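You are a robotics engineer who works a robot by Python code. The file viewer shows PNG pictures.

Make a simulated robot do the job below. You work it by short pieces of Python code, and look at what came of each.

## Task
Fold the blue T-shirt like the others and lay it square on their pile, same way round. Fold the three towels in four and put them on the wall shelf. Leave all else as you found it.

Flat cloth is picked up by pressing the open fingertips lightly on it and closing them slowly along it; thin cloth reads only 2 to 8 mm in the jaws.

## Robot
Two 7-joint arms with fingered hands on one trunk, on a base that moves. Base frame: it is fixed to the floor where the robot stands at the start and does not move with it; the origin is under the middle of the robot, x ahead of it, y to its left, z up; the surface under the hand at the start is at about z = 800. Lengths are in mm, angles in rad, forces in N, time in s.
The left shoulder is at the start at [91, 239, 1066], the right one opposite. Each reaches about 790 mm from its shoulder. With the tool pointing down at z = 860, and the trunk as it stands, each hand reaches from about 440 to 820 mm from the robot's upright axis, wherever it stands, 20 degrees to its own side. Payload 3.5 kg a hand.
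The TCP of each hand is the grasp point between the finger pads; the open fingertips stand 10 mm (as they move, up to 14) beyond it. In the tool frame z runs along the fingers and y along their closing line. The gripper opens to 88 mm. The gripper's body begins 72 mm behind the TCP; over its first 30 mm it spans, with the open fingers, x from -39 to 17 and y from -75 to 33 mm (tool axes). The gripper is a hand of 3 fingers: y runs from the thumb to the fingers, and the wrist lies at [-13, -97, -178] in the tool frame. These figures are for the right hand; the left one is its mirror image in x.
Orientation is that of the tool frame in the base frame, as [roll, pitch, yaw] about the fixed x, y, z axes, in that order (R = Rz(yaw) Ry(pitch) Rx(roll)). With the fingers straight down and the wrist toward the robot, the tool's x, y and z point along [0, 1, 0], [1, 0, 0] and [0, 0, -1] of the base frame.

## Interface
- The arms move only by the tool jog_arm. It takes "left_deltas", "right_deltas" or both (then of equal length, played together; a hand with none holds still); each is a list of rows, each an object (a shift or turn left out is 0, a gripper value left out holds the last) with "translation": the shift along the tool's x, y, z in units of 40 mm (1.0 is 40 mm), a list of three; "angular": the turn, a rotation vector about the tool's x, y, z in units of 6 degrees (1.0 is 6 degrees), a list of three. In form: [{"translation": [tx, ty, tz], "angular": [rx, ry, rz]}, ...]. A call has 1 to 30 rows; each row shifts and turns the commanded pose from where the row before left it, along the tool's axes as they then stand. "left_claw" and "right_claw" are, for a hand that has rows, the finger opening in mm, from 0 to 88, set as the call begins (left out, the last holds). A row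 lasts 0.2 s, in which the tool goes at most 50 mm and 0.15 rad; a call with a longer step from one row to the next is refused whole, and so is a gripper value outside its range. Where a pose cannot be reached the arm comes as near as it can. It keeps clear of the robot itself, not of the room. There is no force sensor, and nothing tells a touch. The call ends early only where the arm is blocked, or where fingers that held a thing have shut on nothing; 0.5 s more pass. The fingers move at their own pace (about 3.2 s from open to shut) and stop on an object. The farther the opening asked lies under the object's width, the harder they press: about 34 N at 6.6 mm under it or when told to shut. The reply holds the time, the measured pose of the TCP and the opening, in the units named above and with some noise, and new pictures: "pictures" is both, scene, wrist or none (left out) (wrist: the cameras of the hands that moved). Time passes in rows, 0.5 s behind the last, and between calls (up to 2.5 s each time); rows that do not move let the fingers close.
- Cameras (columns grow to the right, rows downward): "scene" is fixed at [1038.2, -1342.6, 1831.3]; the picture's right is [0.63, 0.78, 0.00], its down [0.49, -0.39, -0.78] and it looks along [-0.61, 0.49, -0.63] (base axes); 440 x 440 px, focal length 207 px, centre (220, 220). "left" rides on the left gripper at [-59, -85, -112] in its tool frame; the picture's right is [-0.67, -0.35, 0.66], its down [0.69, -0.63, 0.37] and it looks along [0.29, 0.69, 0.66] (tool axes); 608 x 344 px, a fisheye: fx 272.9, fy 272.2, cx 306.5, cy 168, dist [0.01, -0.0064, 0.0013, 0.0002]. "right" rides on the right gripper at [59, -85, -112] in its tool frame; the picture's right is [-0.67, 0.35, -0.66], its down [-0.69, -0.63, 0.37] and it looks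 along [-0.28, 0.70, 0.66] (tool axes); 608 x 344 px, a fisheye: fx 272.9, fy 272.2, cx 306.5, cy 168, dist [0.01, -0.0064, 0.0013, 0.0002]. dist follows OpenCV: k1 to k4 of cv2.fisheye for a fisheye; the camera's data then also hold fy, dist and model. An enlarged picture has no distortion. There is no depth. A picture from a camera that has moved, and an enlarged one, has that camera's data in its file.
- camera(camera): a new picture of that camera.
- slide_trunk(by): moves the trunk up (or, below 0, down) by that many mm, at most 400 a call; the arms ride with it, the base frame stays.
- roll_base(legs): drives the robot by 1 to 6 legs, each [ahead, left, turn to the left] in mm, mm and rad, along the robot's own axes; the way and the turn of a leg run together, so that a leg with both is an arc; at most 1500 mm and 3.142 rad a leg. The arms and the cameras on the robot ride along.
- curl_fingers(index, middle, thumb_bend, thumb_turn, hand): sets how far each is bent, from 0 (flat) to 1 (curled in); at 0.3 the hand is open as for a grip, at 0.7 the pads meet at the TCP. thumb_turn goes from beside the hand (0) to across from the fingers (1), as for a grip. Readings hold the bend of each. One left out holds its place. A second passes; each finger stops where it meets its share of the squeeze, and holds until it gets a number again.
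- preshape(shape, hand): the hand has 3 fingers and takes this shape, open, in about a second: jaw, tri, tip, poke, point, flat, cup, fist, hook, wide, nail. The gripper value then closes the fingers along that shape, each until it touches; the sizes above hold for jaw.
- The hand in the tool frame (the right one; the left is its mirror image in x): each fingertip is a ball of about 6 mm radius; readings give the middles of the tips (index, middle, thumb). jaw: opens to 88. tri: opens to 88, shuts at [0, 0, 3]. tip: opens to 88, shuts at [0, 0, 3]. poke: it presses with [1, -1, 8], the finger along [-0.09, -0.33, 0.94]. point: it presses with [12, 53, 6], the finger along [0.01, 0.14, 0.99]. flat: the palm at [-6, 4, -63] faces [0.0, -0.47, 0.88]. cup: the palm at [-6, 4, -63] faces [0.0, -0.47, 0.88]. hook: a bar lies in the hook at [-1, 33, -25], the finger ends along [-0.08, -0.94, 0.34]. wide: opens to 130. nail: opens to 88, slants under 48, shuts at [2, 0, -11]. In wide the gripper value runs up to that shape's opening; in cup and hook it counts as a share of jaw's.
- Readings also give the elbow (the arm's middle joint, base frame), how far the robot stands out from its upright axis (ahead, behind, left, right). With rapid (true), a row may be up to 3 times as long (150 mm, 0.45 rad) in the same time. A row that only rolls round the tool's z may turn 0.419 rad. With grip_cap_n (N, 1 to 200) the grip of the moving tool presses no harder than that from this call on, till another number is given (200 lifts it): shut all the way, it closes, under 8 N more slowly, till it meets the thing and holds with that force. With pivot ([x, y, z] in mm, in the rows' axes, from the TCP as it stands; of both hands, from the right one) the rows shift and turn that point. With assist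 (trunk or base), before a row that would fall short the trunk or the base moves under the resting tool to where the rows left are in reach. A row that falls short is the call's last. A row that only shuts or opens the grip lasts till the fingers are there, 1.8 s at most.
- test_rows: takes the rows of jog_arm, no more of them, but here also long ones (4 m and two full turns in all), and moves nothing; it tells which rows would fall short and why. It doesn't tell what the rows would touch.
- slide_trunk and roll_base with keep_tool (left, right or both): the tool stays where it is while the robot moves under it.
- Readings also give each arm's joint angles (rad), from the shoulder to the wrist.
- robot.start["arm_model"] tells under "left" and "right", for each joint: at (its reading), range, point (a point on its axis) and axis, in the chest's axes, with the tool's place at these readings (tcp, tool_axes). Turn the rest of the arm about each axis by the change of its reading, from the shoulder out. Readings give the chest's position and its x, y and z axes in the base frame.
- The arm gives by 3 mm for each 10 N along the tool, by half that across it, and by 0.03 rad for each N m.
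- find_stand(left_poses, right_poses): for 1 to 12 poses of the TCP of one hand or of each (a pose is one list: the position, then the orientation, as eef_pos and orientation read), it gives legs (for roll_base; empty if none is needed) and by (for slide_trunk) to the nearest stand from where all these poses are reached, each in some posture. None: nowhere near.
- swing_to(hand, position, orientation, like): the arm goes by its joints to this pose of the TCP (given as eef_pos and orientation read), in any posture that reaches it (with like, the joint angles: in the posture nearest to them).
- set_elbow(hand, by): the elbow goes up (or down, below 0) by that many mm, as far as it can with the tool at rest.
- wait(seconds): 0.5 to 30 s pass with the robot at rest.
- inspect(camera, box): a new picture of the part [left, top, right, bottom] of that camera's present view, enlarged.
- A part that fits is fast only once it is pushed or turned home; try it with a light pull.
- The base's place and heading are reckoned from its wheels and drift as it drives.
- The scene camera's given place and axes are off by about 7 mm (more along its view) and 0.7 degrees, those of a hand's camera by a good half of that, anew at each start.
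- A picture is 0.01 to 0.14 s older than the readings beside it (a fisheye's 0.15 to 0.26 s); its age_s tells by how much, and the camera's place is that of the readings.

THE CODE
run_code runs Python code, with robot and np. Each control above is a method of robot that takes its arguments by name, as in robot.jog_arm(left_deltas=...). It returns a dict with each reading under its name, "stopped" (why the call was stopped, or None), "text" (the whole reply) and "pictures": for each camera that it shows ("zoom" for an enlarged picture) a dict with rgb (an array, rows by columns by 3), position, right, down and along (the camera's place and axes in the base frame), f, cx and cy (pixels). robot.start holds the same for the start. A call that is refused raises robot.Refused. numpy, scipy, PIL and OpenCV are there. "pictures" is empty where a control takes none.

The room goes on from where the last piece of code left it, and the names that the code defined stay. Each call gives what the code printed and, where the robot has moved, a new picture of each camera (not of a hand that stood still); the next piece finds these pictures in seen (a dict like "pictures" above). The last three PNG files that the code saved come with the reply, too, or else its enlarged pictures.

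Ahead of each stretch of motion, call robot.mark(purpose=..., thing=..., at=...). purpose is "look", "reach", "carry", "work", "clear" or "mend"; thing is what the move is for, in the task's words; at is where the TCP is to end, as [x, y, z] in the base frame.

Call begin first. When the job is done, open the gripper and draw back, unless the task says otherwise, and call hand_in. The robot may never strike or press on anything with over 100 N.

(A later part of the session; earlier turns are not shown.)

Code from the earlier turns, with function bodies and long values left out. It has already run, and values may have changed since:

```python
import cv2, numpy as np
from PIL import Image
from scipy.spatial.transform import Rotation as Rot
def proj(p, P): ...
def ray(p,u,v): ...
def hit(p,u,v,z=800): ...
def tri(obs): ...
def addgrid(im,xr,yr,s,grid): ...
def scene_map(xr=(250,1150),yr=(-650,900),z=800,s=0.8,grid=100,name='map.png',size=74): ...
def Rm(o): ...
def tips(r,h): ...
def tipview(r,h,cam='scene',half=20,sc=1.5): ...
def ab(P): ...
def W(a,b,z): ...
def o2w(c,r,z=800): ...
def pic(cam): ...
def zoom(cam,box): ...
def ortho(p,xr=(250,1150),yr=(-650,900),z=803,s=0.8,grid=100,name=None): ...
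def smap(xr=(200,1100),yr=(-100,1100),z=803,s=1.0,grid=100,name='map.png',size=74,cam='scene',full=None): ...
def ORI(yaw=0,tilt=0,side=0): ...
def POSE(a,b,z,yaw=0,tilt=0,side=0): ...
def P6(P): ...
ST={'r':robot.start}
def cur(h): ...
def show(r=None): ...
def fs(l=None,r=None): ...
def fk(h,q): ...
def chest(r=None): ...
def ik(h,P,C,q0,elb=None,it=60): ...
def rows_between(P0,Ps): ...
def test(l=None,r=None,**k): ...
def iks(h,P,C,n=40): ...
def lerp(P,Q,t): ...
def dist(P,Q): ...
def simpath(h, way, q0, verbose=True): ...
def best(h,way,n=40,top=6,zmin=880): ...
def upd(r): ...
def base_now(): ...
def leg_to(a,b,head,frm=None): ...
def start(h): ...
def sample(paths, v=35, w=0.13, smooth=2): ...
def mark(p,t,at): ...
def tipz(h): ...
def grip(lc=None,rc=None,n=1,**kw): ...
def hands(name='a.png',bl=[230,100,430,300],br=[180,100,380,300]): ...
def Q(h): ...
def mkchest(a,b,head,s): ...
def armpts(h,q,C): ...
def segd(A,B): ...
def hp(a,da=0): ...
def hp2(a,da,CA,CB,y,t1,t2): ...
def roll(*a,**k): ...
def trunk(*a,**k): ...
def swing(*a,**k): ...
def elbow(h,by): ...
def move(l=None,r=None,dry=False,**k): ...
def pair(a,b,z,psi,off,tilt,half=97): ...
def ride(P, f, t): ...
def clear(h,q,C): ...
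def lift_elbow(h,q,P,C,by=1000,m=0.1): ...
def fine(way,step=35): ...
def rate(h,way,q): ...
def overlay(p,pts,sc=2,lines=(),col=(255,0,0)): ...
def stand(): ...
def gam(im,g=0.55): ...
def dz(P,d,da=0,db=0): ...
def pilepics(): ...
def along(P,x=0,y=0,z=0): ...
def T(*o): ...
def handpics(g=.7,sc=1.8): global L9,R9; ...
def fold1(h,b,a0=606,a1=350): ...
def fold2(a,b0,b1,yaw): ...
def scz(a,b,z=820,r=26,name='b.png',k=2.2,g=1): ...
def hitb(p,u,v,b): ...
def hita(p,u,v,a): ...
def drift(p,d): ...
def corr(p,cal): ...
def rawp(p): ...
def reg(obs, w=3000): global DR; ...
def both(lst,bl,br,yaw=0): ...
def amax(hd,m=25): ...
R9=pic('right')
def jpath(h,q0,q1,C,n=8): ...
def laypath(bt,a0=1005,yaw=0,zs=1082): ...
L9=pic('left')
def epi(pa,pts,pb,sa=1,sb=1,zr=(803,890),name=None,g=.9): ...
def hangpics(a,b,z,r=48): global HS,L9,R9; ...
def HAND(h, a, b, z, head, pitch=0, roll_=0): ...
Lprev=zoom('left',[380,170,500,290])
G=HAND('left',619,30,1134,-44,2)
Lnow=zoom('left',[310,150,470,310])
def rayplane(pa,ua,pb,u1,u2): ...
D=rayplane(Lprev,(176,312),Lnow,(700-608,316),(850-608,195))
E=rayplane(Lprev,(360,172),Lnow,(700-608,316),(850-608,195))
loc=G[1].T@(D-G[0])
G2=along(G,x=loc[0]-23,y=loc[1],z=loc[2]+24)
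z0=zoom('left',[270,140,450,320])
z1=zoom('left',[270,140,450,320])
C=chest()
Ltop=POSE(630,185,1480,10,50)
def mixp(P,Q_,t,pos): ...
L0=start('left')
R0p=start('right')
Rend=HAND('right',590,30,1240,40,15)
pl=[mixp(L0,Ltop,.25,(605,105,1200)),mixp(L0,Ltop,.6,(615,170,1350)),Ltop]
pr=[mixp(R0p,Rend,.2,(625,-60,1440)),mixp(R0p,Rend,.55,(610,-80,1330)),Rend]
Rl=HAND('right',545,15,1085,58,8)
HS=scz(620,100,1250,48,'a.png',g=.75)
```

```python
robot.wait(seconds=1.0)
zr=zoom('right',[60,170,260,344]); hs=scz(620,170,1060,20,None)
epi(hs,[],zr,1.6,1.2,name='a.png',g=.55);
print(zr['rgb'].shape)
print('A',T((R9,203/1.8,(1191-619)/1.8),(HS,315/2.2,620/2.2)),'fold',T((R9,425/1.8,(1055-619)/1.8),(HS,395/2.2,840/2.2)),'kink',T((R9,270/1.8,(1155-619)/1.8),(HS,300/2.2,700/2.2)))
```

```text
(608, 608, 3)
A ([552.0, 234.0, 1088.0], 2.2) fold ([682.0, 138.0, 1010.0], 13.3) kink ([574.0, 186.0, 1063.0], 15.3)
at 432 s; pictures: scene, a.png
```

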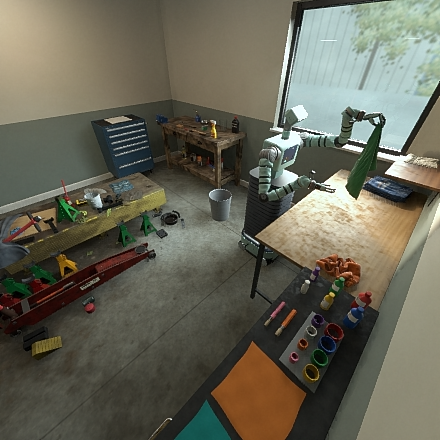

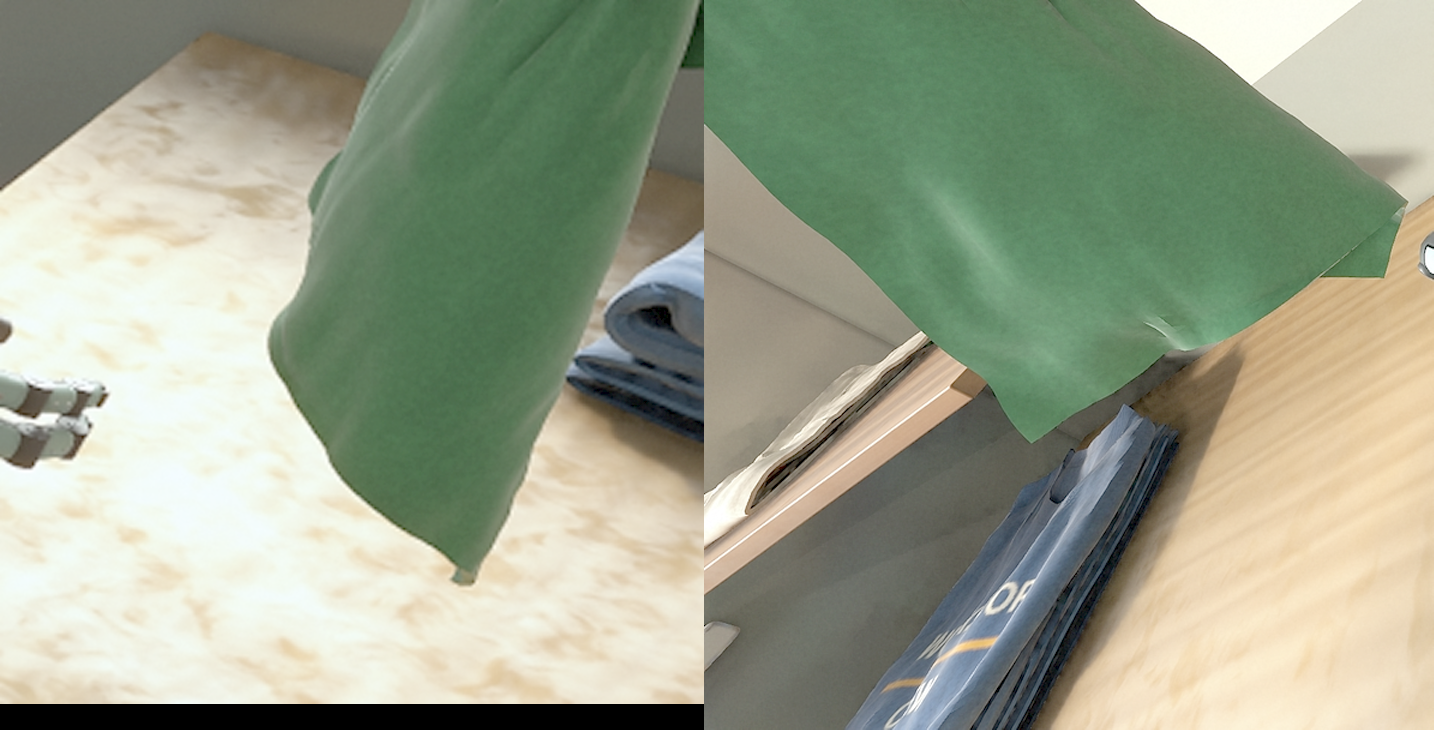

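```python
C=chest()
for a_,b_,z_,yw,t in [(540,280,1420,60,15),(540,300,1420,80,15),(530,320,1410,100,10),(540,300,1440,80,25),(540,330,1440,110,25),(560,240,1430,50,20)]:
    P=POSE(a_,b_,z_,yw,t); r_=rate('left',[(start('left'),C),(P,C)],Q('left')); print('L',a_,b_,z_,yw,t,r_[:3],r_[3].round(2))
for a_,b_,z_,hd in [(490,250,1040,40),(490,250,1040,60),(500,240,1040,80),(520,230,1040,100),(480,280,1040,45)]:
    P=HAND('right',a_,b_,z_,hd,5); r_=rate('right',[(start('right'),C),(P,C)],Q('right')); print('R',a_,b_,z_,hd,r_[:3],r_[3].round(2))
```

```text
L 540 280 1420 60 15 (np.float64(0.4), 0.03, (396, 'shelf')) [ 1.91 -0.14  0.55  1.19 -0.17 -2.83  1.58]
L 540 300 1420 80 15 (np.float64(0.4), 0.03, (396, 'shelf')) [ 2.02 -0.12  0.76  0.93 -0.47 -2.83  1.86]
L 530 320 1410 100 10 (np.float64(0.4), 0.03, (396, 'shelf')) [ 2.25 -0.08  1.46  0.7  -1.04 -2.83  2.28]
L 540 300 1440 80 25 (np.float64(0.5), 0.03, (396, 'shelf')) [ 1.95 -0.07  0.5   0.92 -0.37 -2.83  1.82]
L 540 330 1440 110 25 (np.float64(22.1), 0.03, (396, 'shelf')) [ 2.37  0.03  2.17  0.48 -1.86 -2.83  2.55]
L 560 240 1430 50 20 (np.float64(0.4), 0.03, (396, 'shelf')) [ 1.89 -0.11  0.37  1.15  0.09 -2.83  1.62]
R 490 250 1040 40 (np.float64(0.1), 0.07, (128, 'table')) [ 0.33 -0.33 -0.88  1.58 -0.9  -1.25  2.9 ]
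R 490 250 1040 60 (np.float64(0.1), 0.28, (125, 'table')) [ 0.38 -0.12 -0.84  1.76 -0.53 -0.94  2.58]
R 500 240 1040 80 (np.float64(0.5), 0.34, (120, 'table')) [ 0.56  0.16 -0.82  1.79 -0.03 -0.65  2.33]
R 520 230 1040 100 (np.float64(0.6), 0.34, (146, 'table')) [ 0.92  0.45 -1.05  1.59  0.4  -0.14  2.14]
R 480 280 1040 45 (np.float64(0.1), 0.05, (127, 'table')) [ 0.35 -0.35 -0.9   1.54 -0.87 -1.2   2.89]
at 432 s; pictures: none, as the robot has not moved
```

```python
def YZ(a,b,z,yh,ye,spin):
    # tool y has heading yh and elevation ye; spin turns the fingers about y from the steepest-down direction
    return (W(a,b,z),ORI(yh,ye)@Rot.from_euler('y',np.radians(spin)).as_matrix())
res=[]
for yh in (120,135):
  for ye in (20,35):
    for spin in (-70,-50,50,70):
      for a_,b_,z_ in [(540,260,1440),(560,200,1440),(520,330,1450)]:
        P=YZ(a_,b_,z_,yh,ye,spin); r_=rate('left',[(start('left'),C),(P,C)],Q('left'))
        if r_[0]<2: print(yh,ye,spin,a_,b_,z_,r_[:2],r_[3].round(2),'z',ab(P[1][:,2]).round(2),'x',ab(P[1][:,0]).round(2))
```

```text
120 20 -70 540 260 1440 (np.float64(0.5), 0.13) [ 1.57 -0.02 -0.15  1.41 -0.28 -2.74  2.62] z [ 0.76  0.57 -0.32] x [-0.46  0.11 -0.88]
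120 20 -70 560 200 1440 (np.float64(0.5), 0.12) [ 1.7  -0.16 -0.08  1.1  -0.31 -2.74  2.81] z [ 0.76  0.57 -0.32] x [-0.46  0.11 -0.88]
120 20 -70 520 330 1450 (np.float64(0.5), 0.14) [ 1.5   0.15 -0.15  1.64 -0.21 -2.72  2.45] z [ 0.76  0.57 -0.32] x [-0.46  0.11 -0.88]
120 20 -50 540 260 1440 (np.float64(0.5), 0.03) [ 1.8  -0.17  0.25  1.08 -0.44 -2.83  2.61] z [ 0.55  0.57 -0.6 ] x [-0.69 -0.09 -0.72]
120 20 -50 560 200 1440 (np.float64(0.2), 0.03) [ 2.04 -0.26  0.59  0.64 -0.56 -2.83  2.93] z [ 0.55  0.57 -0.6 ] x [-0.69 -0.09 -0.72]
120 20 -50 520 330 1450 (np.float64(0.5), 0.03) [ 1.68  0.    0.12  1.34 -0.33 -2.83  2.39] z [ 0.55  0.57 -0.6 ] x [-0.69 -0.09 -0.72]
120 35 -70 540 260 1440 (np.float64(0.6), 0.16) [ 1.52  0.1  -0.34  1.48 -0.22 -2.7   2.4 ] z [ 0.72  0.64 -0.28] x [-0.57  0.3  -0.77]
120 35 -70 560 200 1440 (np.float64(0.1), 0.16) [ 1.64 -0.05 -0.31  1.18 -0.26 -2.7   2.56] z [ 0.72  0.64 -0.28] x [-0.57  0.3  -0.77]
120 35 -70 520 330 1450 (np.float64(0.5), 0.18) [ 1.45  0.28 -0.31  1.7  -0.15 -2.68  2.26] z [ 0.72  0.64 -0.28] x [-0.57  0.3  -0.77]
120 35 -50 540 260 1440 (np.float64(0.5), 0.03) [ 1.69 -0.07 -0.03  1.13 -0.35 -2.83  2.41] z [ 0.48  0.7  -0.53] x [-0.78  0.06 -0.63]
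120 35 -50 560 200 1440 (np.float64(0.1), 0.03) [ 1.91 -0.21  0.21  0.7  -0.44 -2.83  2.69] z [ 0.48  0.7  -0.53] x [-0.78  0.06 -0.63]
120 35 -50 520 330 1450 (np.float64(0.5), 0.03) [ 1.6   0.12 -0.12  1.4  -0.24 -2.83  2.23] z [ 0.48  0.7  -0.53] x [-0.78  0.06 -0.63]
135 20 -70 540 260 1440 (np.float64(0.5), 0.03) [ 1.67 -0.1  -0.01  1.1  -0.46 -2.83  2.84] z [ 0.58  0.75 -0.32] x [-0.47 -0.01 -0.88]
135 20 -70 560 200 1440 (np.float64(0.4), 0.03) [ 1.95 -0.33  0.62  0.65 -1.05 -2.6   2.97] z [ 0.58  0.75 -0.32] x [-0.47 -0.01 -0.88]
135 20 -70 520 330 1450 (np.float64(0.5), 0.07) [ 1.56  0.09 -0.11  1.38 -0.38 -2.79  2.61] z [ 0.58  0.75 -0.32] x [-0.47 -0.01 -0.88]
135 20 -50 540 260 1440 (np.float64(0.5), 0.03) [ 2.04 -0.25  0.87  0.69 -0.95 -2.83  2.94] z [ 0.39  0.7  -0.6 ] x [-0.64 -0.27 -0.72]
135 20 -50 520 330 1450 (np.float64(0.5), 0.03) [ 1.79 -0.07  0.34  1.06 -0.63 -2.83  2.6 ] z [ 0.39  0.7  -0.6 ] x [-0.64 -0.27 -0.72]
135 35 -70 540 260 1440 (np.float64(0.1), 0.05) [ 1.6   0.02 -0.25  1.18 -0.37 -2.81  2.57] z [ 0.53  0.8  -0.28] x [-0.62  0.14 -0.77]
135 35 -70 560 200 1440 (np.float64(0.1), 0.03) [ 1.78 -0.16 -0.07  0.77 -0.42 -2.83  2.83] z [ 0.53  0.8  -0.28] x [-0.62  0.14 -0.77]
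135 35 -70 520 330 1450 (np.float64(0.5), 0.09) [ 1.51  0.22 -0.3   1.46 -0.3  -2.77  2.38] z [ 0.53  0.8  -0.28] x [-0.62  0.14 -0.77]
135 35 -50 540 260 1440 (np.float64(0.2), 0.03) [ 1.88 -0.19  0.44  0.73 -0.8  -2.83  2.66] z [ 0.28  0.8  -0.53] x [-0.77 -0.14 -0.63]
135 35 -50 520 330 1450 (np.float64(0.5), 0.03) [ 1.68  0.04  0.04  1.1  -0.53 -2.83  2.36] z [ 0.28  0.8  -0.53] x [-0.77 -0.14 -0.63]
at 432 s; pictures: none, as the robot has not moved
```

```python
P=YZ(595,215,1480,115,40,-62); print(rate('left',[(start('left'),C),(P,C)],Q('left')))
move(l=[P],v=10,w=.09,hold=6); show(); hangpics(600,200,1230)
```

```text
(np.float64(0.1), 0.27, (395, 'shelf'), array([ 1.82278831,  0.04030349, -0.31470562,  0.90814924, -0.11198331,
       -2.59715438,  2.47855016]))
left tcp [ 595.4  215.4 1481.4] zdir [ 0.67  0.65 -0.36] ydir [-0.33  0.69  0.64] w 0.0 elbow [ 364.  215. 1292.] q [1.83, 0.04, -0.3, 0.91, -0.12, -2.6, 2.47]
right tcp [ 542.9   14.2 1087. ] zdir [ 0.53  0.84 -0.14] ydir [ 0.85 -0.53  0.  ] w 45.8 elbow [ 193. -275.  971.] q [0.38, 0.52, -0.47, 2.2, 0.2, -0.99, 2.4]
base [35. 93.] 0.5 chest [  31.   91. 1220.] bow 4.1 trunk [-296.0, 159.0] t 439.4 stopped None
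at 440 s; pictures: scene, left, b.png, c.png
```

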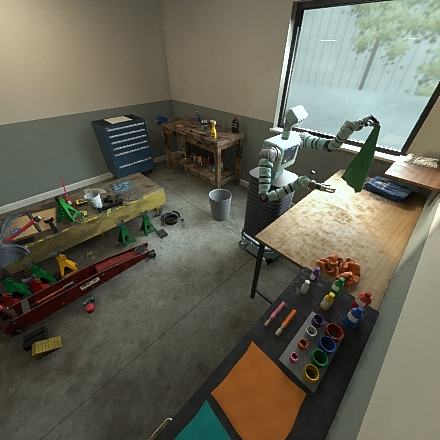

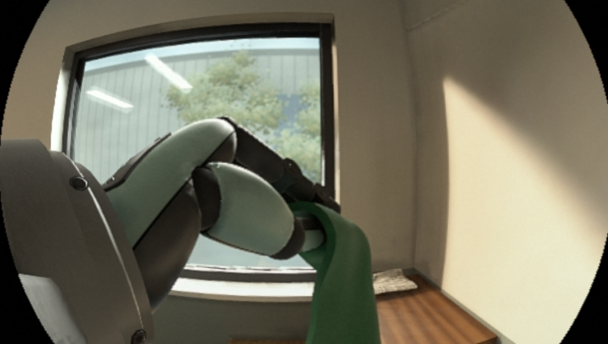

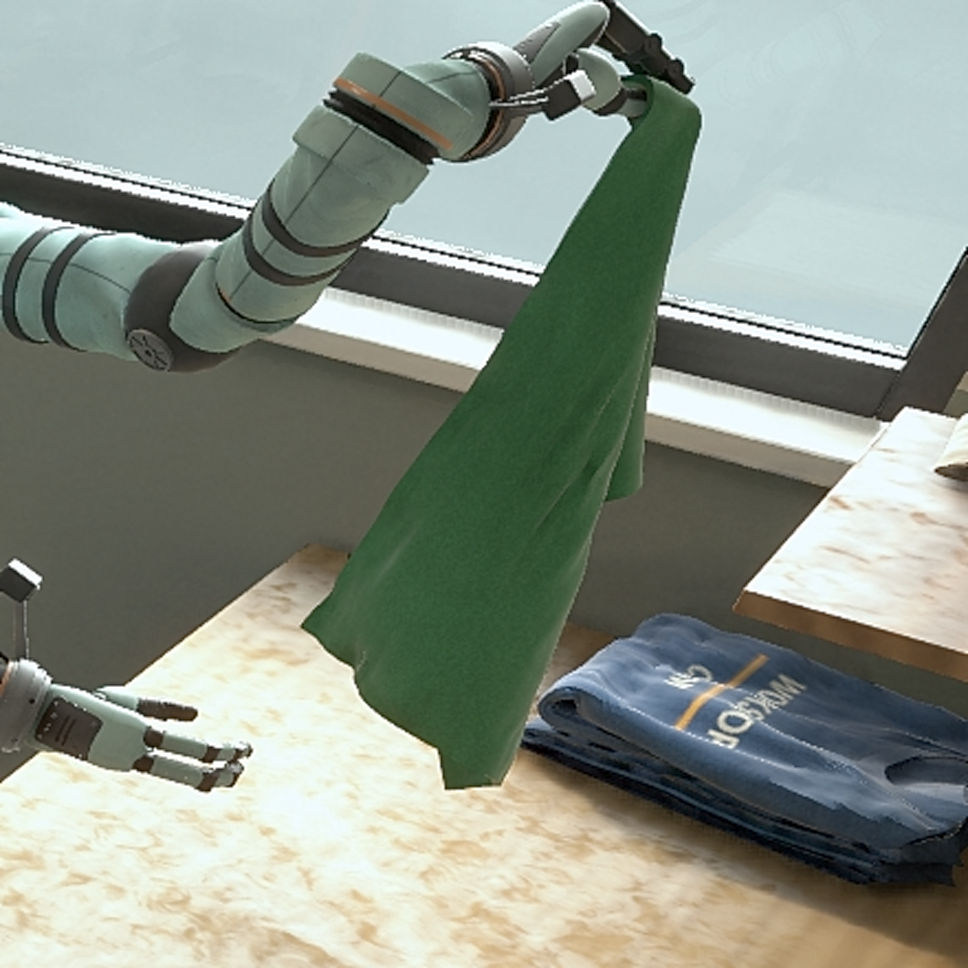

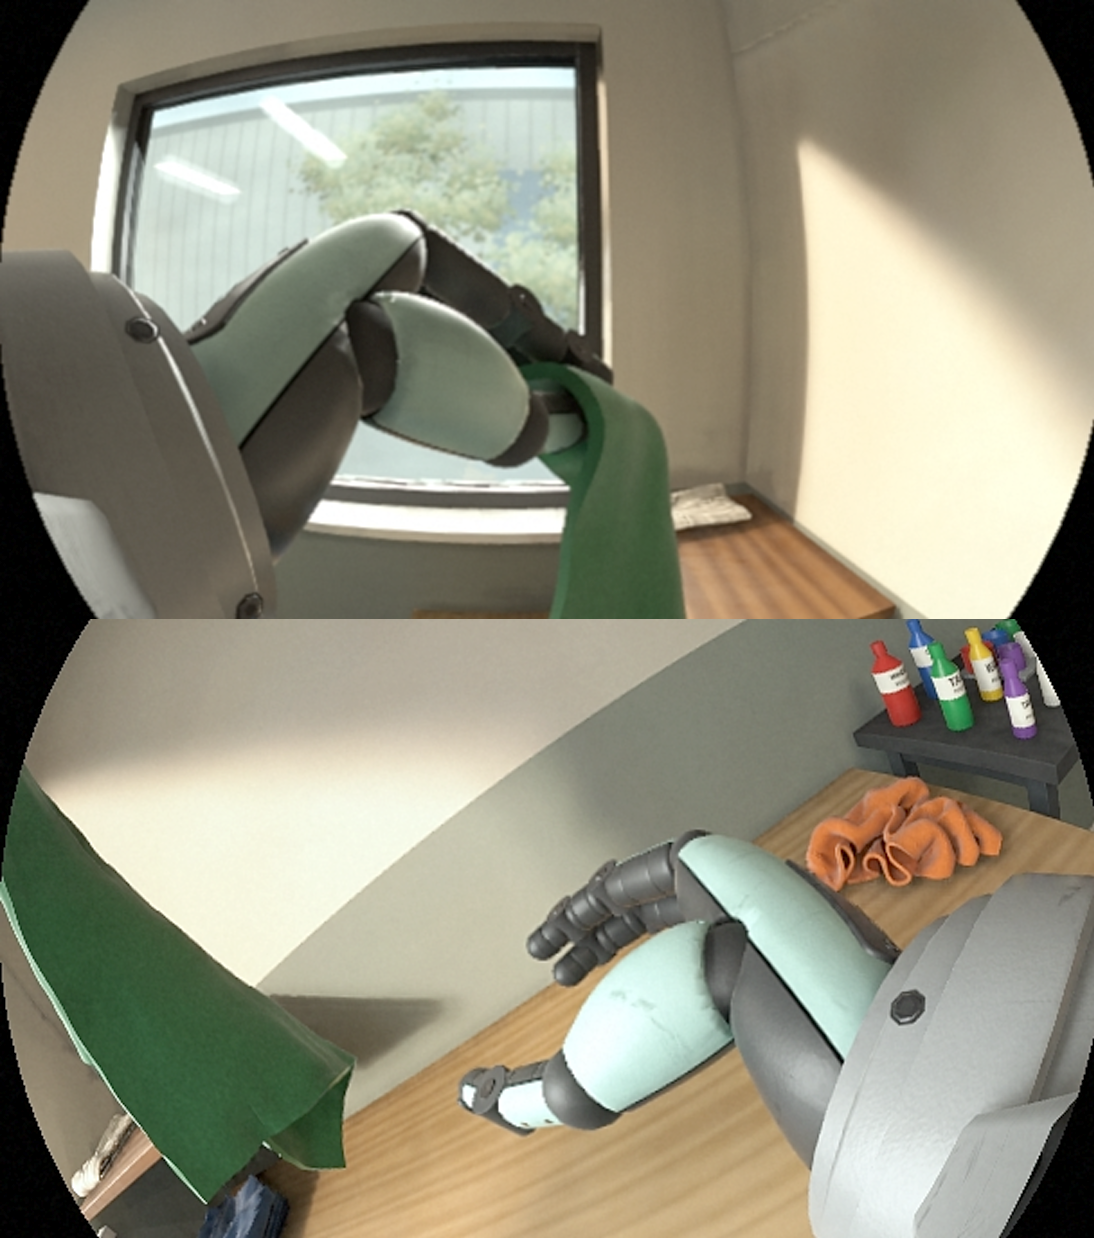

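```python
zr=zoom('right',[70,215,200,344]); hs=scz(580,190,1070,16,None)
epi(hs,[],zr,1.6,1.2,name='a.png',g=.55);
print('A',T((R9,207/1.8,(1203-619)/1.8),(HS,301/2.2,627/2.2)),'kink',T((R9,268/1.8,(1143-619)/1.8),(HS,355/2.2,668/2.2)),'fold',T((R9,355/1.8,(1060-619)/1.8),(HS,502/2.2,785/2.2)),'B',T((R9,345/1.8,(1166-619)/1.8),(HS,446/2.2,789/2.2)))
ZW=zoom('left',[350,245,440,335]); Image.fromarray(gam(ZW['rgb'],1.2)).save('b.png')
```

```text
A ([524.0, 191.0, 1099.0], 1.7) kink ([570.0, 182.0, 1087.0], 2.3) fold ([688.0, 191.0, 1043.0], 3.5) B ([648.0, 249.0, 995.0], 1.6)
at 440 s; pictures: a.png, b.png
```

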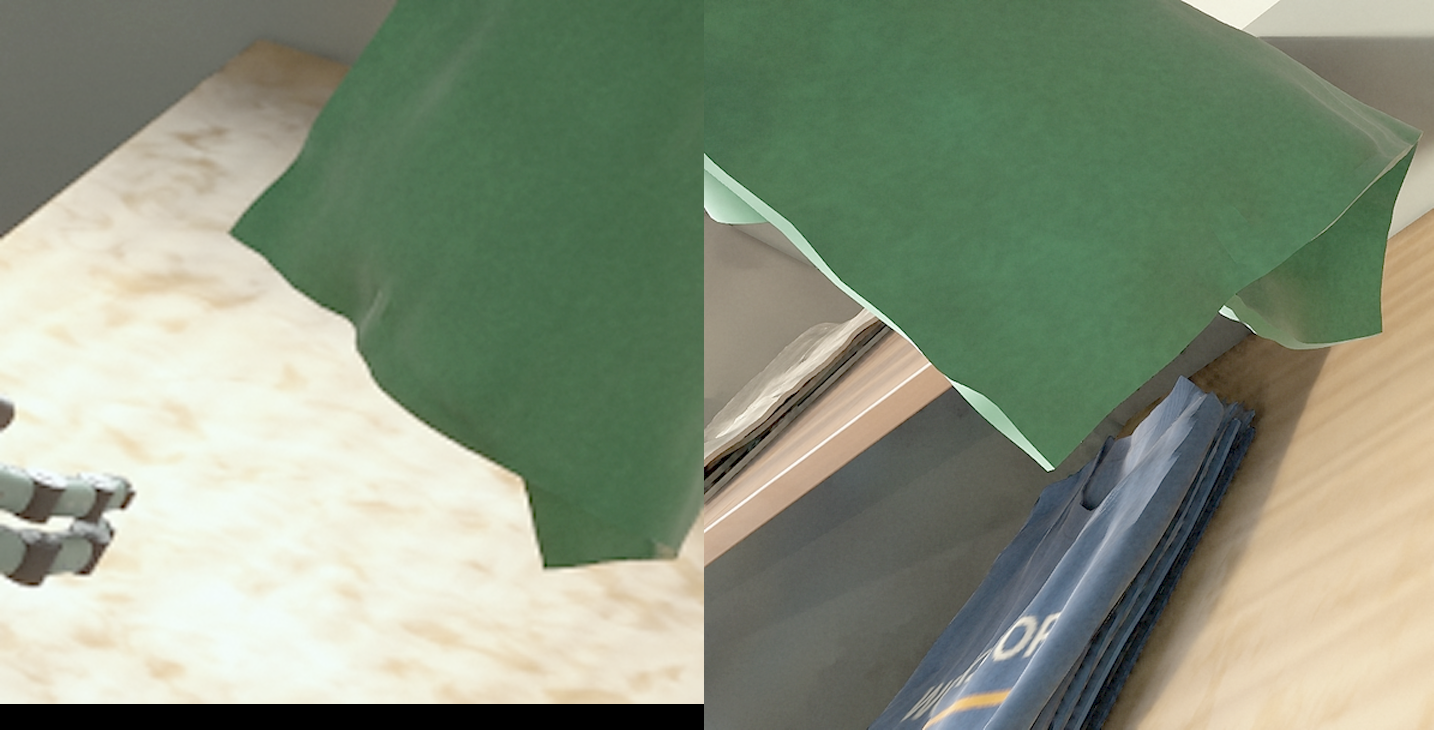

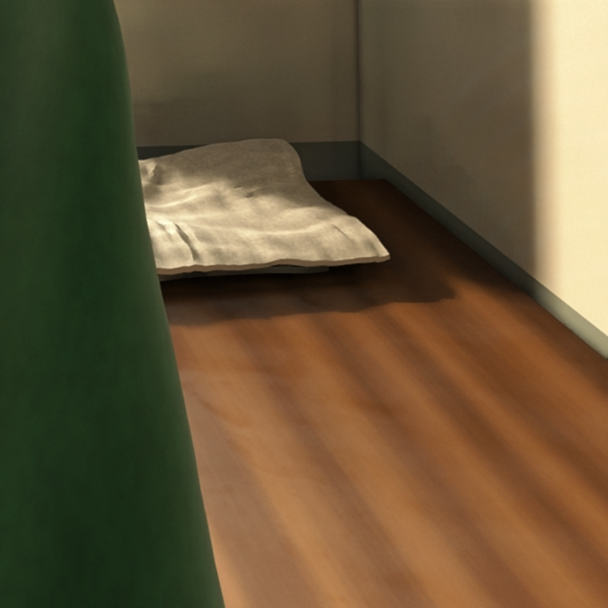

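```python
for hd in (20,25,30,35):
    G=HAND('right',552,187,1120,hd,2); print(hd,rate('right',[(start('right'),C),(HAND('right',470,120,1110,45,5),C),(dz(G,0,-60,0),C),(G,C)],Q('right')))
G=HAND('right',552,187,1120,32,2)
move(r=[HAND('right',490,110,1105,48,5),dz(G,0,-55,-2)],v=22,w=.1,rc=58); show()
zr=zoom('right',[130,140,310,320]); hs=scz(530,190,1110,13,None)
Image.fromarray(gam(np.hstack([overlay(zr,[W(524,191,1099),G[0]],1),overlay(hs,[W(524,191,1099),G[0]]+list(tips(ST['r'],'right')),608/440)]),.6)).save('a.png')
```

```text
20 (np.float64(9.7), 0.03, (131, 'table'), array([ 0.59227127, -0.37143   , -0.68345948,  1.56160697, -0.80889984,
       -1.58465505,  2.97197   ]))
25 (np.float64(0.5), 0.03, (131, 'table'), array([ 0.56321592, -0.36725341, -0.67884492,  1.58596122, -0.81769779,
       -1.48985783,  2.92903102]))
30 (np.float64(0.5), 0.07, (131, 'table'), array([ 0.53208214, -0.33269741, -0.67432325,  1.65480786, -0.77366967,
       -1.38805949,  2.83264583]))
35 (np.float64(0.5), 0.13, (131, 'table'), array([ 0.53270999, -0.27026571, -0.68182448,  1.71639064, -0.67741095,
       -1.33285514,  2.76958878]))
left tcp [ 595.2  216.6 1481.7] zdir [ 0.67  0.65 -0.36] ydir [-0.33  0.69  0.64] w 0.0 elbow [ 364.  215. 1293.] q [1.83, 0.04, -0.3, 0.92, -0.12, -2.6, 2.47]
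right tcp [ 495.8  185.  1122.5] zdir [ 0.85  0.53 -0.03] ydir [ 0.53 -0.85  0.  ] w 55.9 elbow [220. -61. 967.] q [0.58, -0.16, -0.92, 1.86, -0.52, -1.76, 3.01]
base [35. 93.] 0.5 chest [  31.   92. 1220.] bow 4.1 trunk [-296.0, 159.0] t 443.1 stopped None
at 443 s; pictures: scene, right, a.png
```

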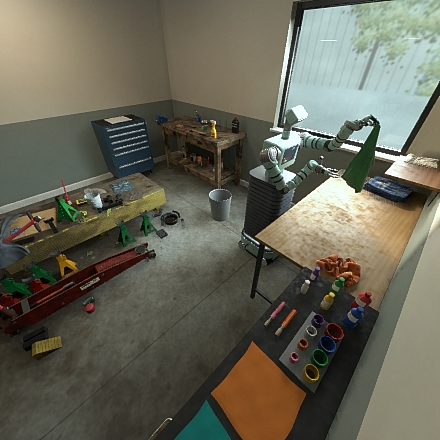

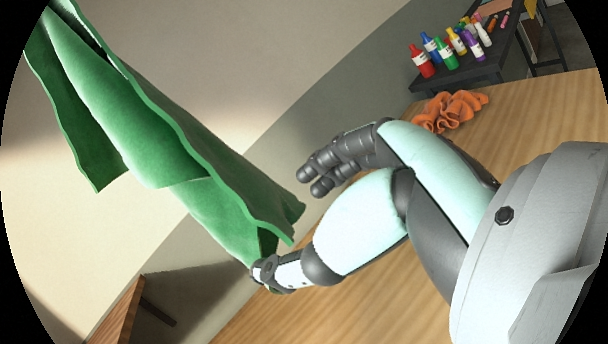

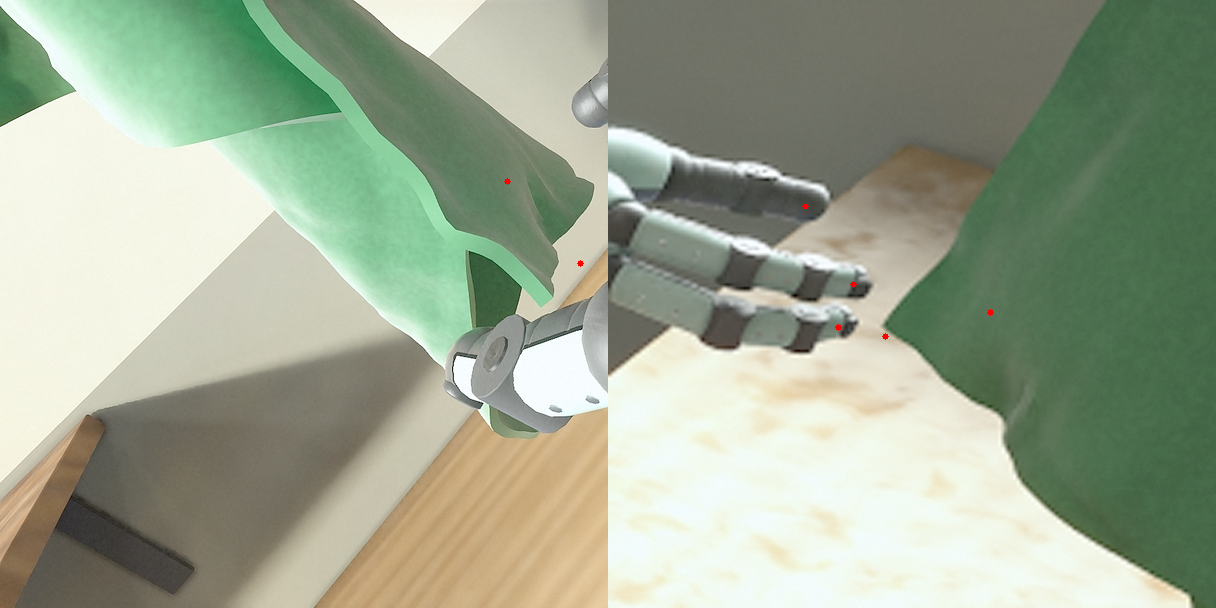

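```python
X,e=tri([(R9,207/1.8,(1203-619)/1.8),(zr,548,301)]); A_=ab(X); print(A_.round(),e, T((zr,548,301),(hs,(883-608)*440/608-7,325*440/608+2)))
assert np.linalg.norm(A_-[524,195,1099])<16
G=HAND('right',A_[0]+27,A_[1]-5,A_[2]+22,33,2)
move(r=[G],v=14); z0=zoom('right',[160,140,340,320])
move(r=[G],hold=10,rc=0,grip_cap_n=15); print(ST['r']['right_fingertips'],ST['r']['right_grip_width'])
z1=zoom('right',[160,140,340,320]); hs=scz(540,190,1110,13,None); Image.fromarray(gam(np.hstack([z0['rgb'],z1['rgb'],overlay(hs,[],608/440)]),.7)).save('a.png')
```

```text
[ 531.  204. 1095.] [0.7738677852333515, 0.7738677852333359] ([519.0, 202.0, 1099.0], 3.2)
[[6.9, 1.1, 3.2], [-5.2, 1.8, 3.7], [0.7, -9.6, 2.9]] 0.0
at 451 s; pictures: scene, right, a.png
```

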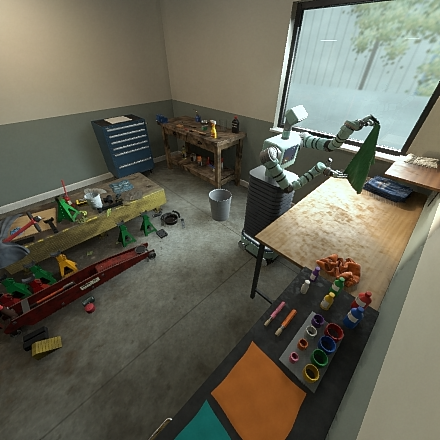

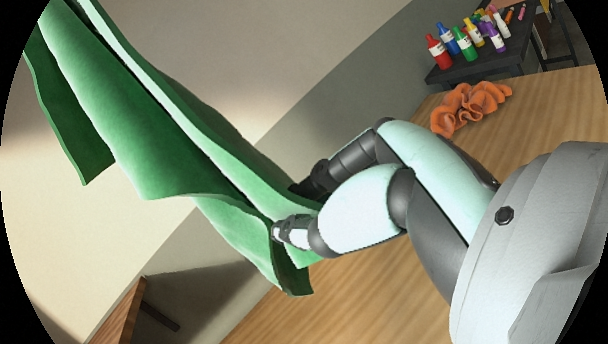

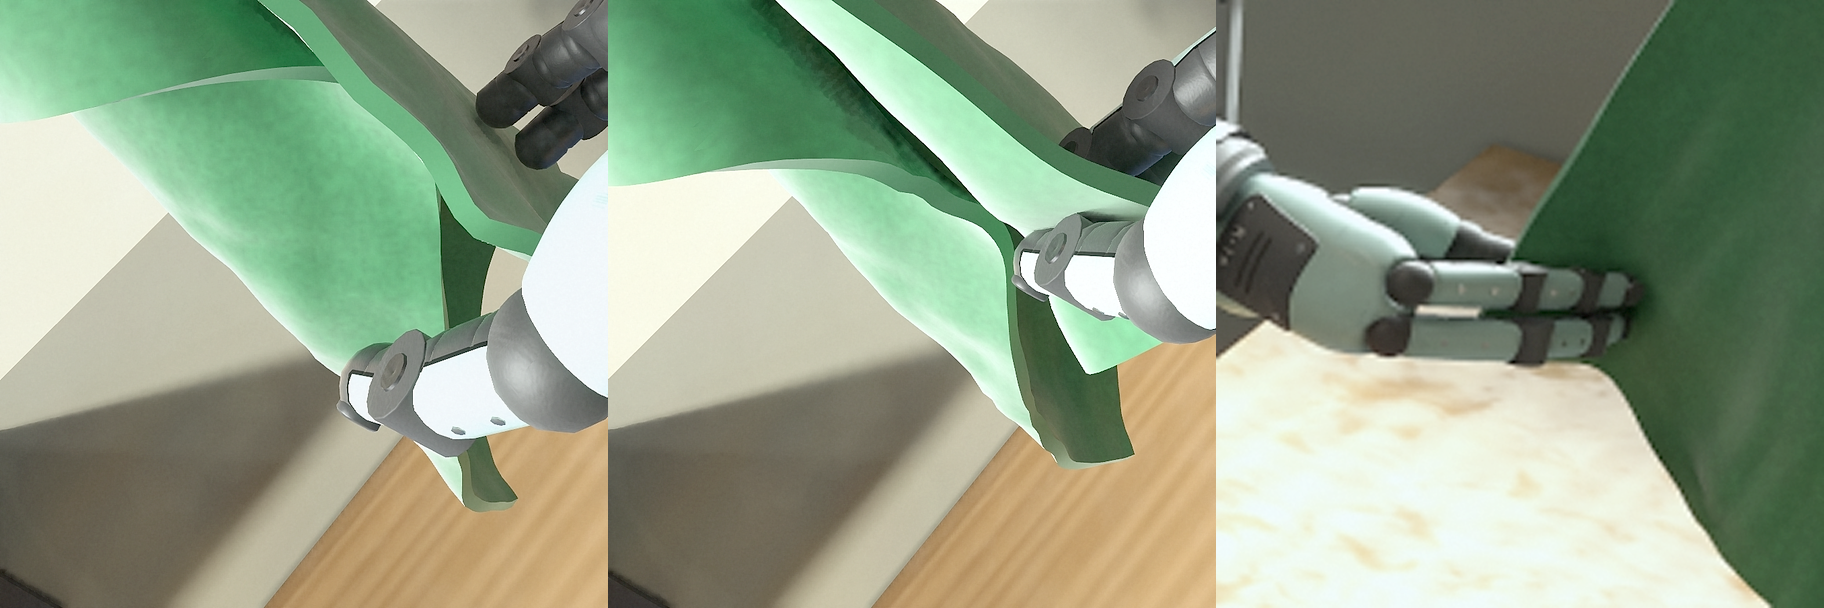

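```python
L0=start('left'); R0p=start('right'); Le=POSE(545,320,1200,0,15); Re=POSE(545,-55,1200,0,15)
pl=[mixp(L0,Le,.35,(590,280,1405)),mixp(L0,Le,.7,(565,310,1300)),Le]
pr=[mixp(R0p,Re,.3,(555,110,1120)),mixp(R0p,Re,.65,(550,15,1150)),Re]
print(rate('left',[(L0,C)]+[(P,C) for P in pl],Q('left')),rate('right',[(R0p,C)]+[(P,C) for P in pr],Q('right')))
mark('work','green towel',Re)
move(pl,pr,v=28,w=.13,hold=2); show(); hangpics(545,130,1060,44)
```

```text
(np.float64(0.2), 0.03, (226, 'table'), array([ 1.11858316, -0.14846146,  0.49050608,  2.1023337 ,  0.92808522,
       -2.83234   ,  0.89853919])) (np.float64(0.5), 0.03, (128, 'table'), array([ 1.0692471 , -0.16623906,  0.20392214,  2.06848774,  0.91637294,
       -2.83234   ,  1.17252693]))
left tcp [ 544.3  320.6 1201. ] zdir [ 0.26  0.   -0.97] ydir [0.97 0.   0.26] w 0.0 elbow [ 336.  239. 1086.] q [1.14, -0.17, 0.51, 2.12, 0.92, -2.86, 0.89]
right tcp [ 543.   -54.1 1201.9] zdir [ 0.26 -0.   -0.97] ydir [ 0.97 -0.    0.26] w 0.0 elbow [ 353. -259. 1143.] q [1.13, 0.64, -0.34, 2.09, 1.65, -2.62, 1.93]
base [35. 93.] 0.5 chest [  31.   92. 1220.] bow 4.1 trunk [-296.0, 159.0] t 455.0 stopped None
at 456 s; pictures: scene, right, left, b.png, c.png
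```

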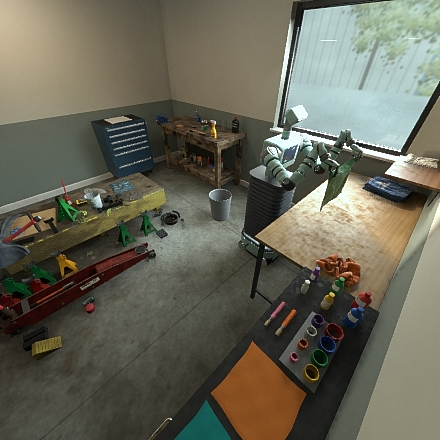

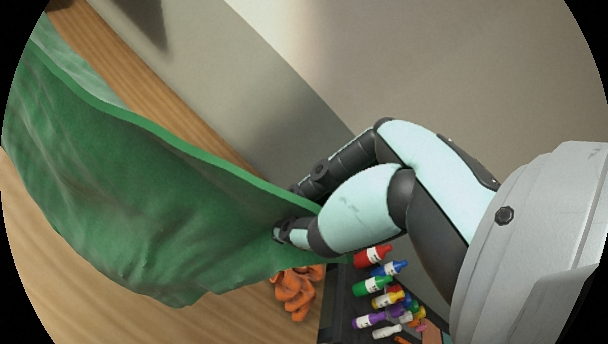

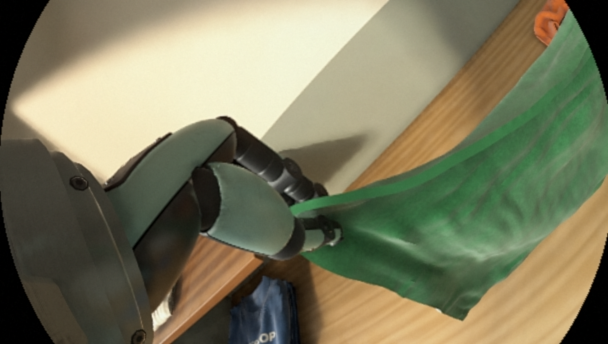

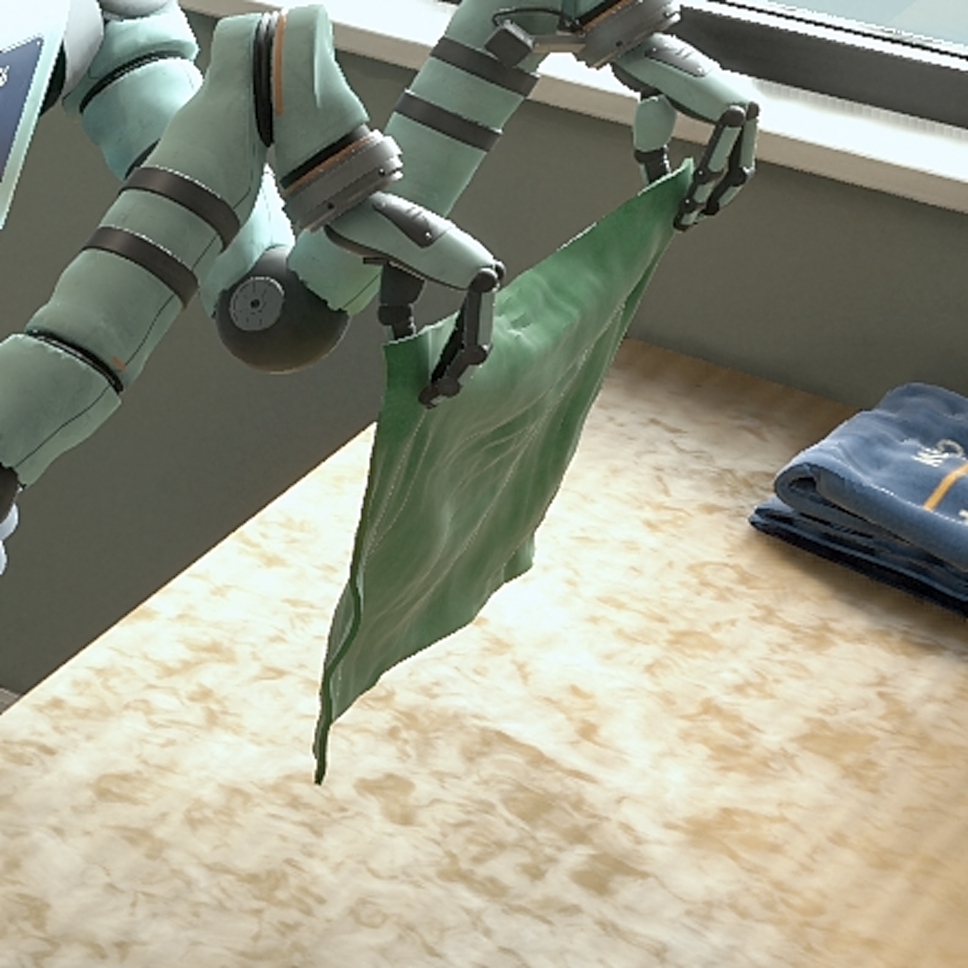

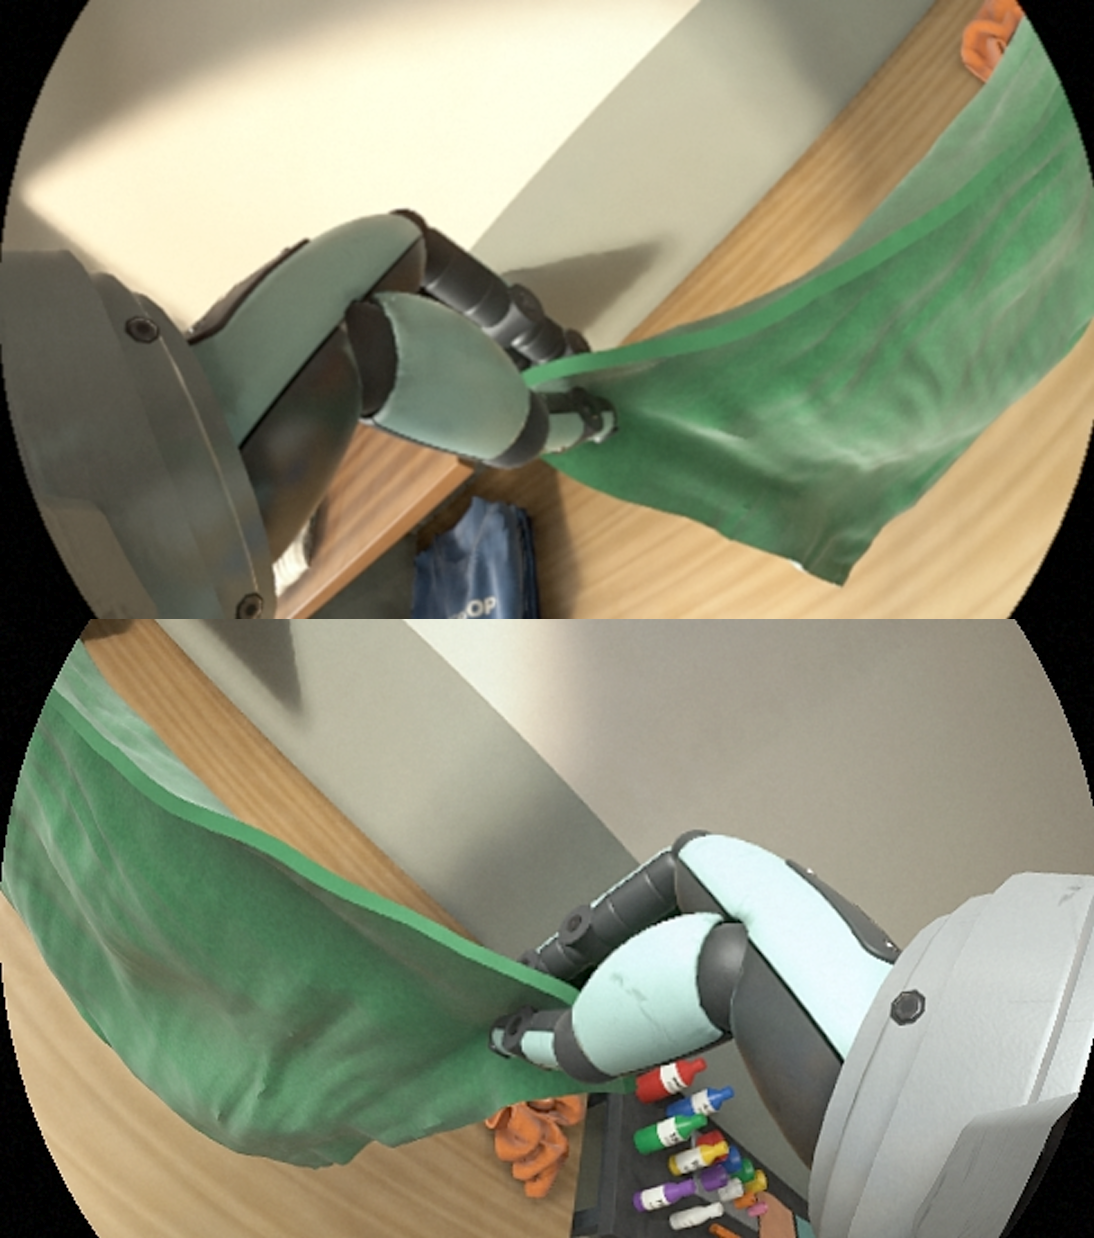

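```python
lay=[(505,1120,18),(515,1085,18),(560,1055,16),(630,1005,14),(695,960,14),(712,945,14)]
back=[(690,935,18),(640,912,26),(595,878,33),(562,846,38)]
pl,pr=both(lay+back+[(548,826,40)],324,-59)
simpath('left',[(start('left'),C)]+[(P,C) for P in pl],Q('left')); simpath('right',[(start('right'),C)]+[(P,C) for P in pr],Q('right'))
move(pl,pr,dry=True)
print(T((L9,843/1.8,585/1.8),(HS,533/2.2,567/2.2)), hitb(HS,318/2.2,783/2.2,-85).round())
```

```text
left [ 545.  320. 1200.] q [ 1.12 -0.15  0.49  2.1   0.92 -2.83  0.89] elb [ 336.  244. 1082.] margin 0.03 err 0.2
  left [ 505.  324. 1120.] q [ 0.71 -0.1   0.3   2.35  0.91 -2.56  0.83] elb [269. 284. 991.] margin 0.09 err 0.1
  left [ 515.  324. 1085.] q [ 0.57 -0.    0.2   2.31  0.82 -2.3   0.78] elb [241. 318. 967.] margin 0.18 err 0.0
  left [ 560.  324. 1055.] q [ 0.58  0.09  0.15  2.1   0.73 -2.06  0.72] elb [245. 344. 970.] margin 0.30 err 0.0
  left [ 630.  324. 1005.] q [ 0.63  0.18  0.08  1.75  0.61 -1.7   0.63] elb [263. 365. 984.] margin 0.52 err 0.0
  left [695. 324. 960.] q [ 0.74  0.23  0.02  1.37  0.5  -1.35  0.54] elb [ 291.  372. 1010.] margin 0.60 err 0.0
  left [712. 324. 945.] q [ 0.78  0.24  0.    1.24  0.48 -1.24  0.51] elb [ 300.  371. 1019.] margin 0.64 err 0.0
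  left [690. 324. 935.] q [ 0.66  0.23 -0.02  1.39  0.43 -1.19  0.52] elb [270. 377. 992.] margin 0.63 err 0.1
  left [640. 324. 912.] q [ 0.41  0.22 -0.06  1.64  0.3  -1.01  0.52] elb [203. 384. 951.] margin 0.62 err 0.0
  left [595. 324. 878.] q [ 0.2   0.19 -0.1   1.73  0.1  -0.74  0.5 ] elb [137. 384. 928.] margin 0.59 err 0.0
  left [562. 324. 846.] q [ 0.05  0.15 -0.11  1.73 -0.08 -0.47  0.48] elb [ 91. 373. 920.] margin 0.55 err 0.0
  left [548. 324. 826.] q [-0.    0.11 -0.09  1.69 -0.18 -0.33  0.46] elb [ 74. 363. 918.] margin 0.51 err 0.0
  right [ 545.  -55. 1200.] q [ 1.11  0.61 -0.33  2.07  1.6  -2.6   1.88] elb [ 353. -254. 1135.] margin 0.26 err 0.4
  right [ 505.  -59. 1120.] q [ 0.82  0.58 -0.37  2.32  1.3  -2.48  1.79] elb [ 305. -269. 1057.] margin 0.19 err 0.1
  right [ 515.  -59. 1085.] q [ 0.74  0.59 -0.43  2.29  1.08 -2.26  1.65] elb [ 286. -277. 1040.] margin 0.21 err 0.0
  right [ 560.  -59. 1055.] q [ 0.76  0.61 -0.47  2.09  0.94 -2.    1.49] elb [ 290. -278. 1046.] margin 0.32 err 0.0
  right [ 630.  -59. 1005.] q [ 0.83  0.58 -0.56  1.74  0.79 -1.64  1.3 ] elb [ 305. -265. 1055.] margin 0.53 err 0.0
  right [695. -59. 960.] q [ 0.92  0.51 -0.63  1.36  0.66 -1.3   1.15] elb [ 326. -237. 1067.] margin 0.89 err 0.0
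  right [712. -59. 945.] q [ 0.96  0.48 -0.66  1.23  0.63 -1.2   1.1 ] elb [ 333. -225. 1071.] margin 0.88 err 0.0
  right [690. -59. 935.] q [ 0.85  0.51 -0.67  1.38  0.51 -1.19  1.19] elb [ 312. -241. 1050.] margin 0.91 err 0.1
  right [640. -59. 912.] q [ 0.65  0.54 -0.69  1.63  0.22 -1.17  1.35] elb [ 263. -265. 1010.] margin 0.89 err 0.0
  right [595. -59. 878.] q [ 0.46  0.53 -0.73  1.72 -0.13 -1.08  1.49] elb [ 212. -273.  979.] margin 0.79 err 0.0
  right [562. -59. 846.] q [ 0.32  0.51 -0.76  1.72 -0.44 -0.99  1.64] elb [ 173. -271.  960.] margin 0.79 err 0.0
  right [548. -59. 826.] q [ 0.27  0.49 -0.78  1.68 -0.61 -0.95  1.74] elb [ 156. -268.  953.] margin 0.83 err 0.0
17 rows: every row is in reach
([535.0, 343.0, 908.0], 10.5) [569. -85. 944.]
at 458 s; pictures: scene
```

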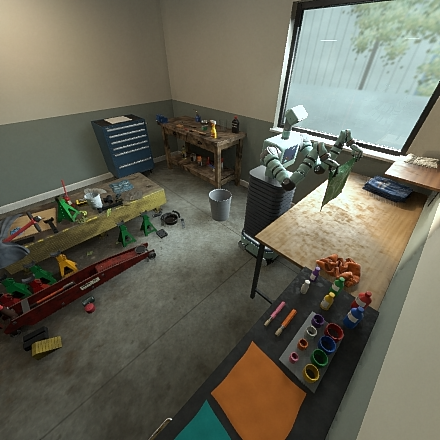

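```python
pl,pr=both(lay,324,-59)
move(pl,pr,v=[26,16,18,24,24,14]); show(); handpics(.8)
m=smap((420,760),(-150,420),z=806,s=1.8,grid=50,name='a.png',size=50)
```

```text
left tcp [711.  323.8 946.4] zdir [ 0.24  0.   -0.97] ydir [0.97 0.   0.24] w 0.0 elbow [ 300.  396. 1024.] q [0.78, 0.34, -0.13, 1.28, 0.55, -1.25, 0.63]
right tcp [710.7 -59.4 947.3] zdir [ 0.24 -0.   -0.97] ydir [ 0.97 -0.    0.24] w 0.0 elbow [ 332. -232. 1075.] q [0.96, 0.51, -0.68, 1.27, 0.65, -1.22, 1.14]
base [35. 93.] 0.5 chest [  32.   93. 1220.] bow 4.1 trunk [-296.0, 159.0] t 462.7 stopped None
at 463 s; pictures: scene, right, left, c.png, a.png
```

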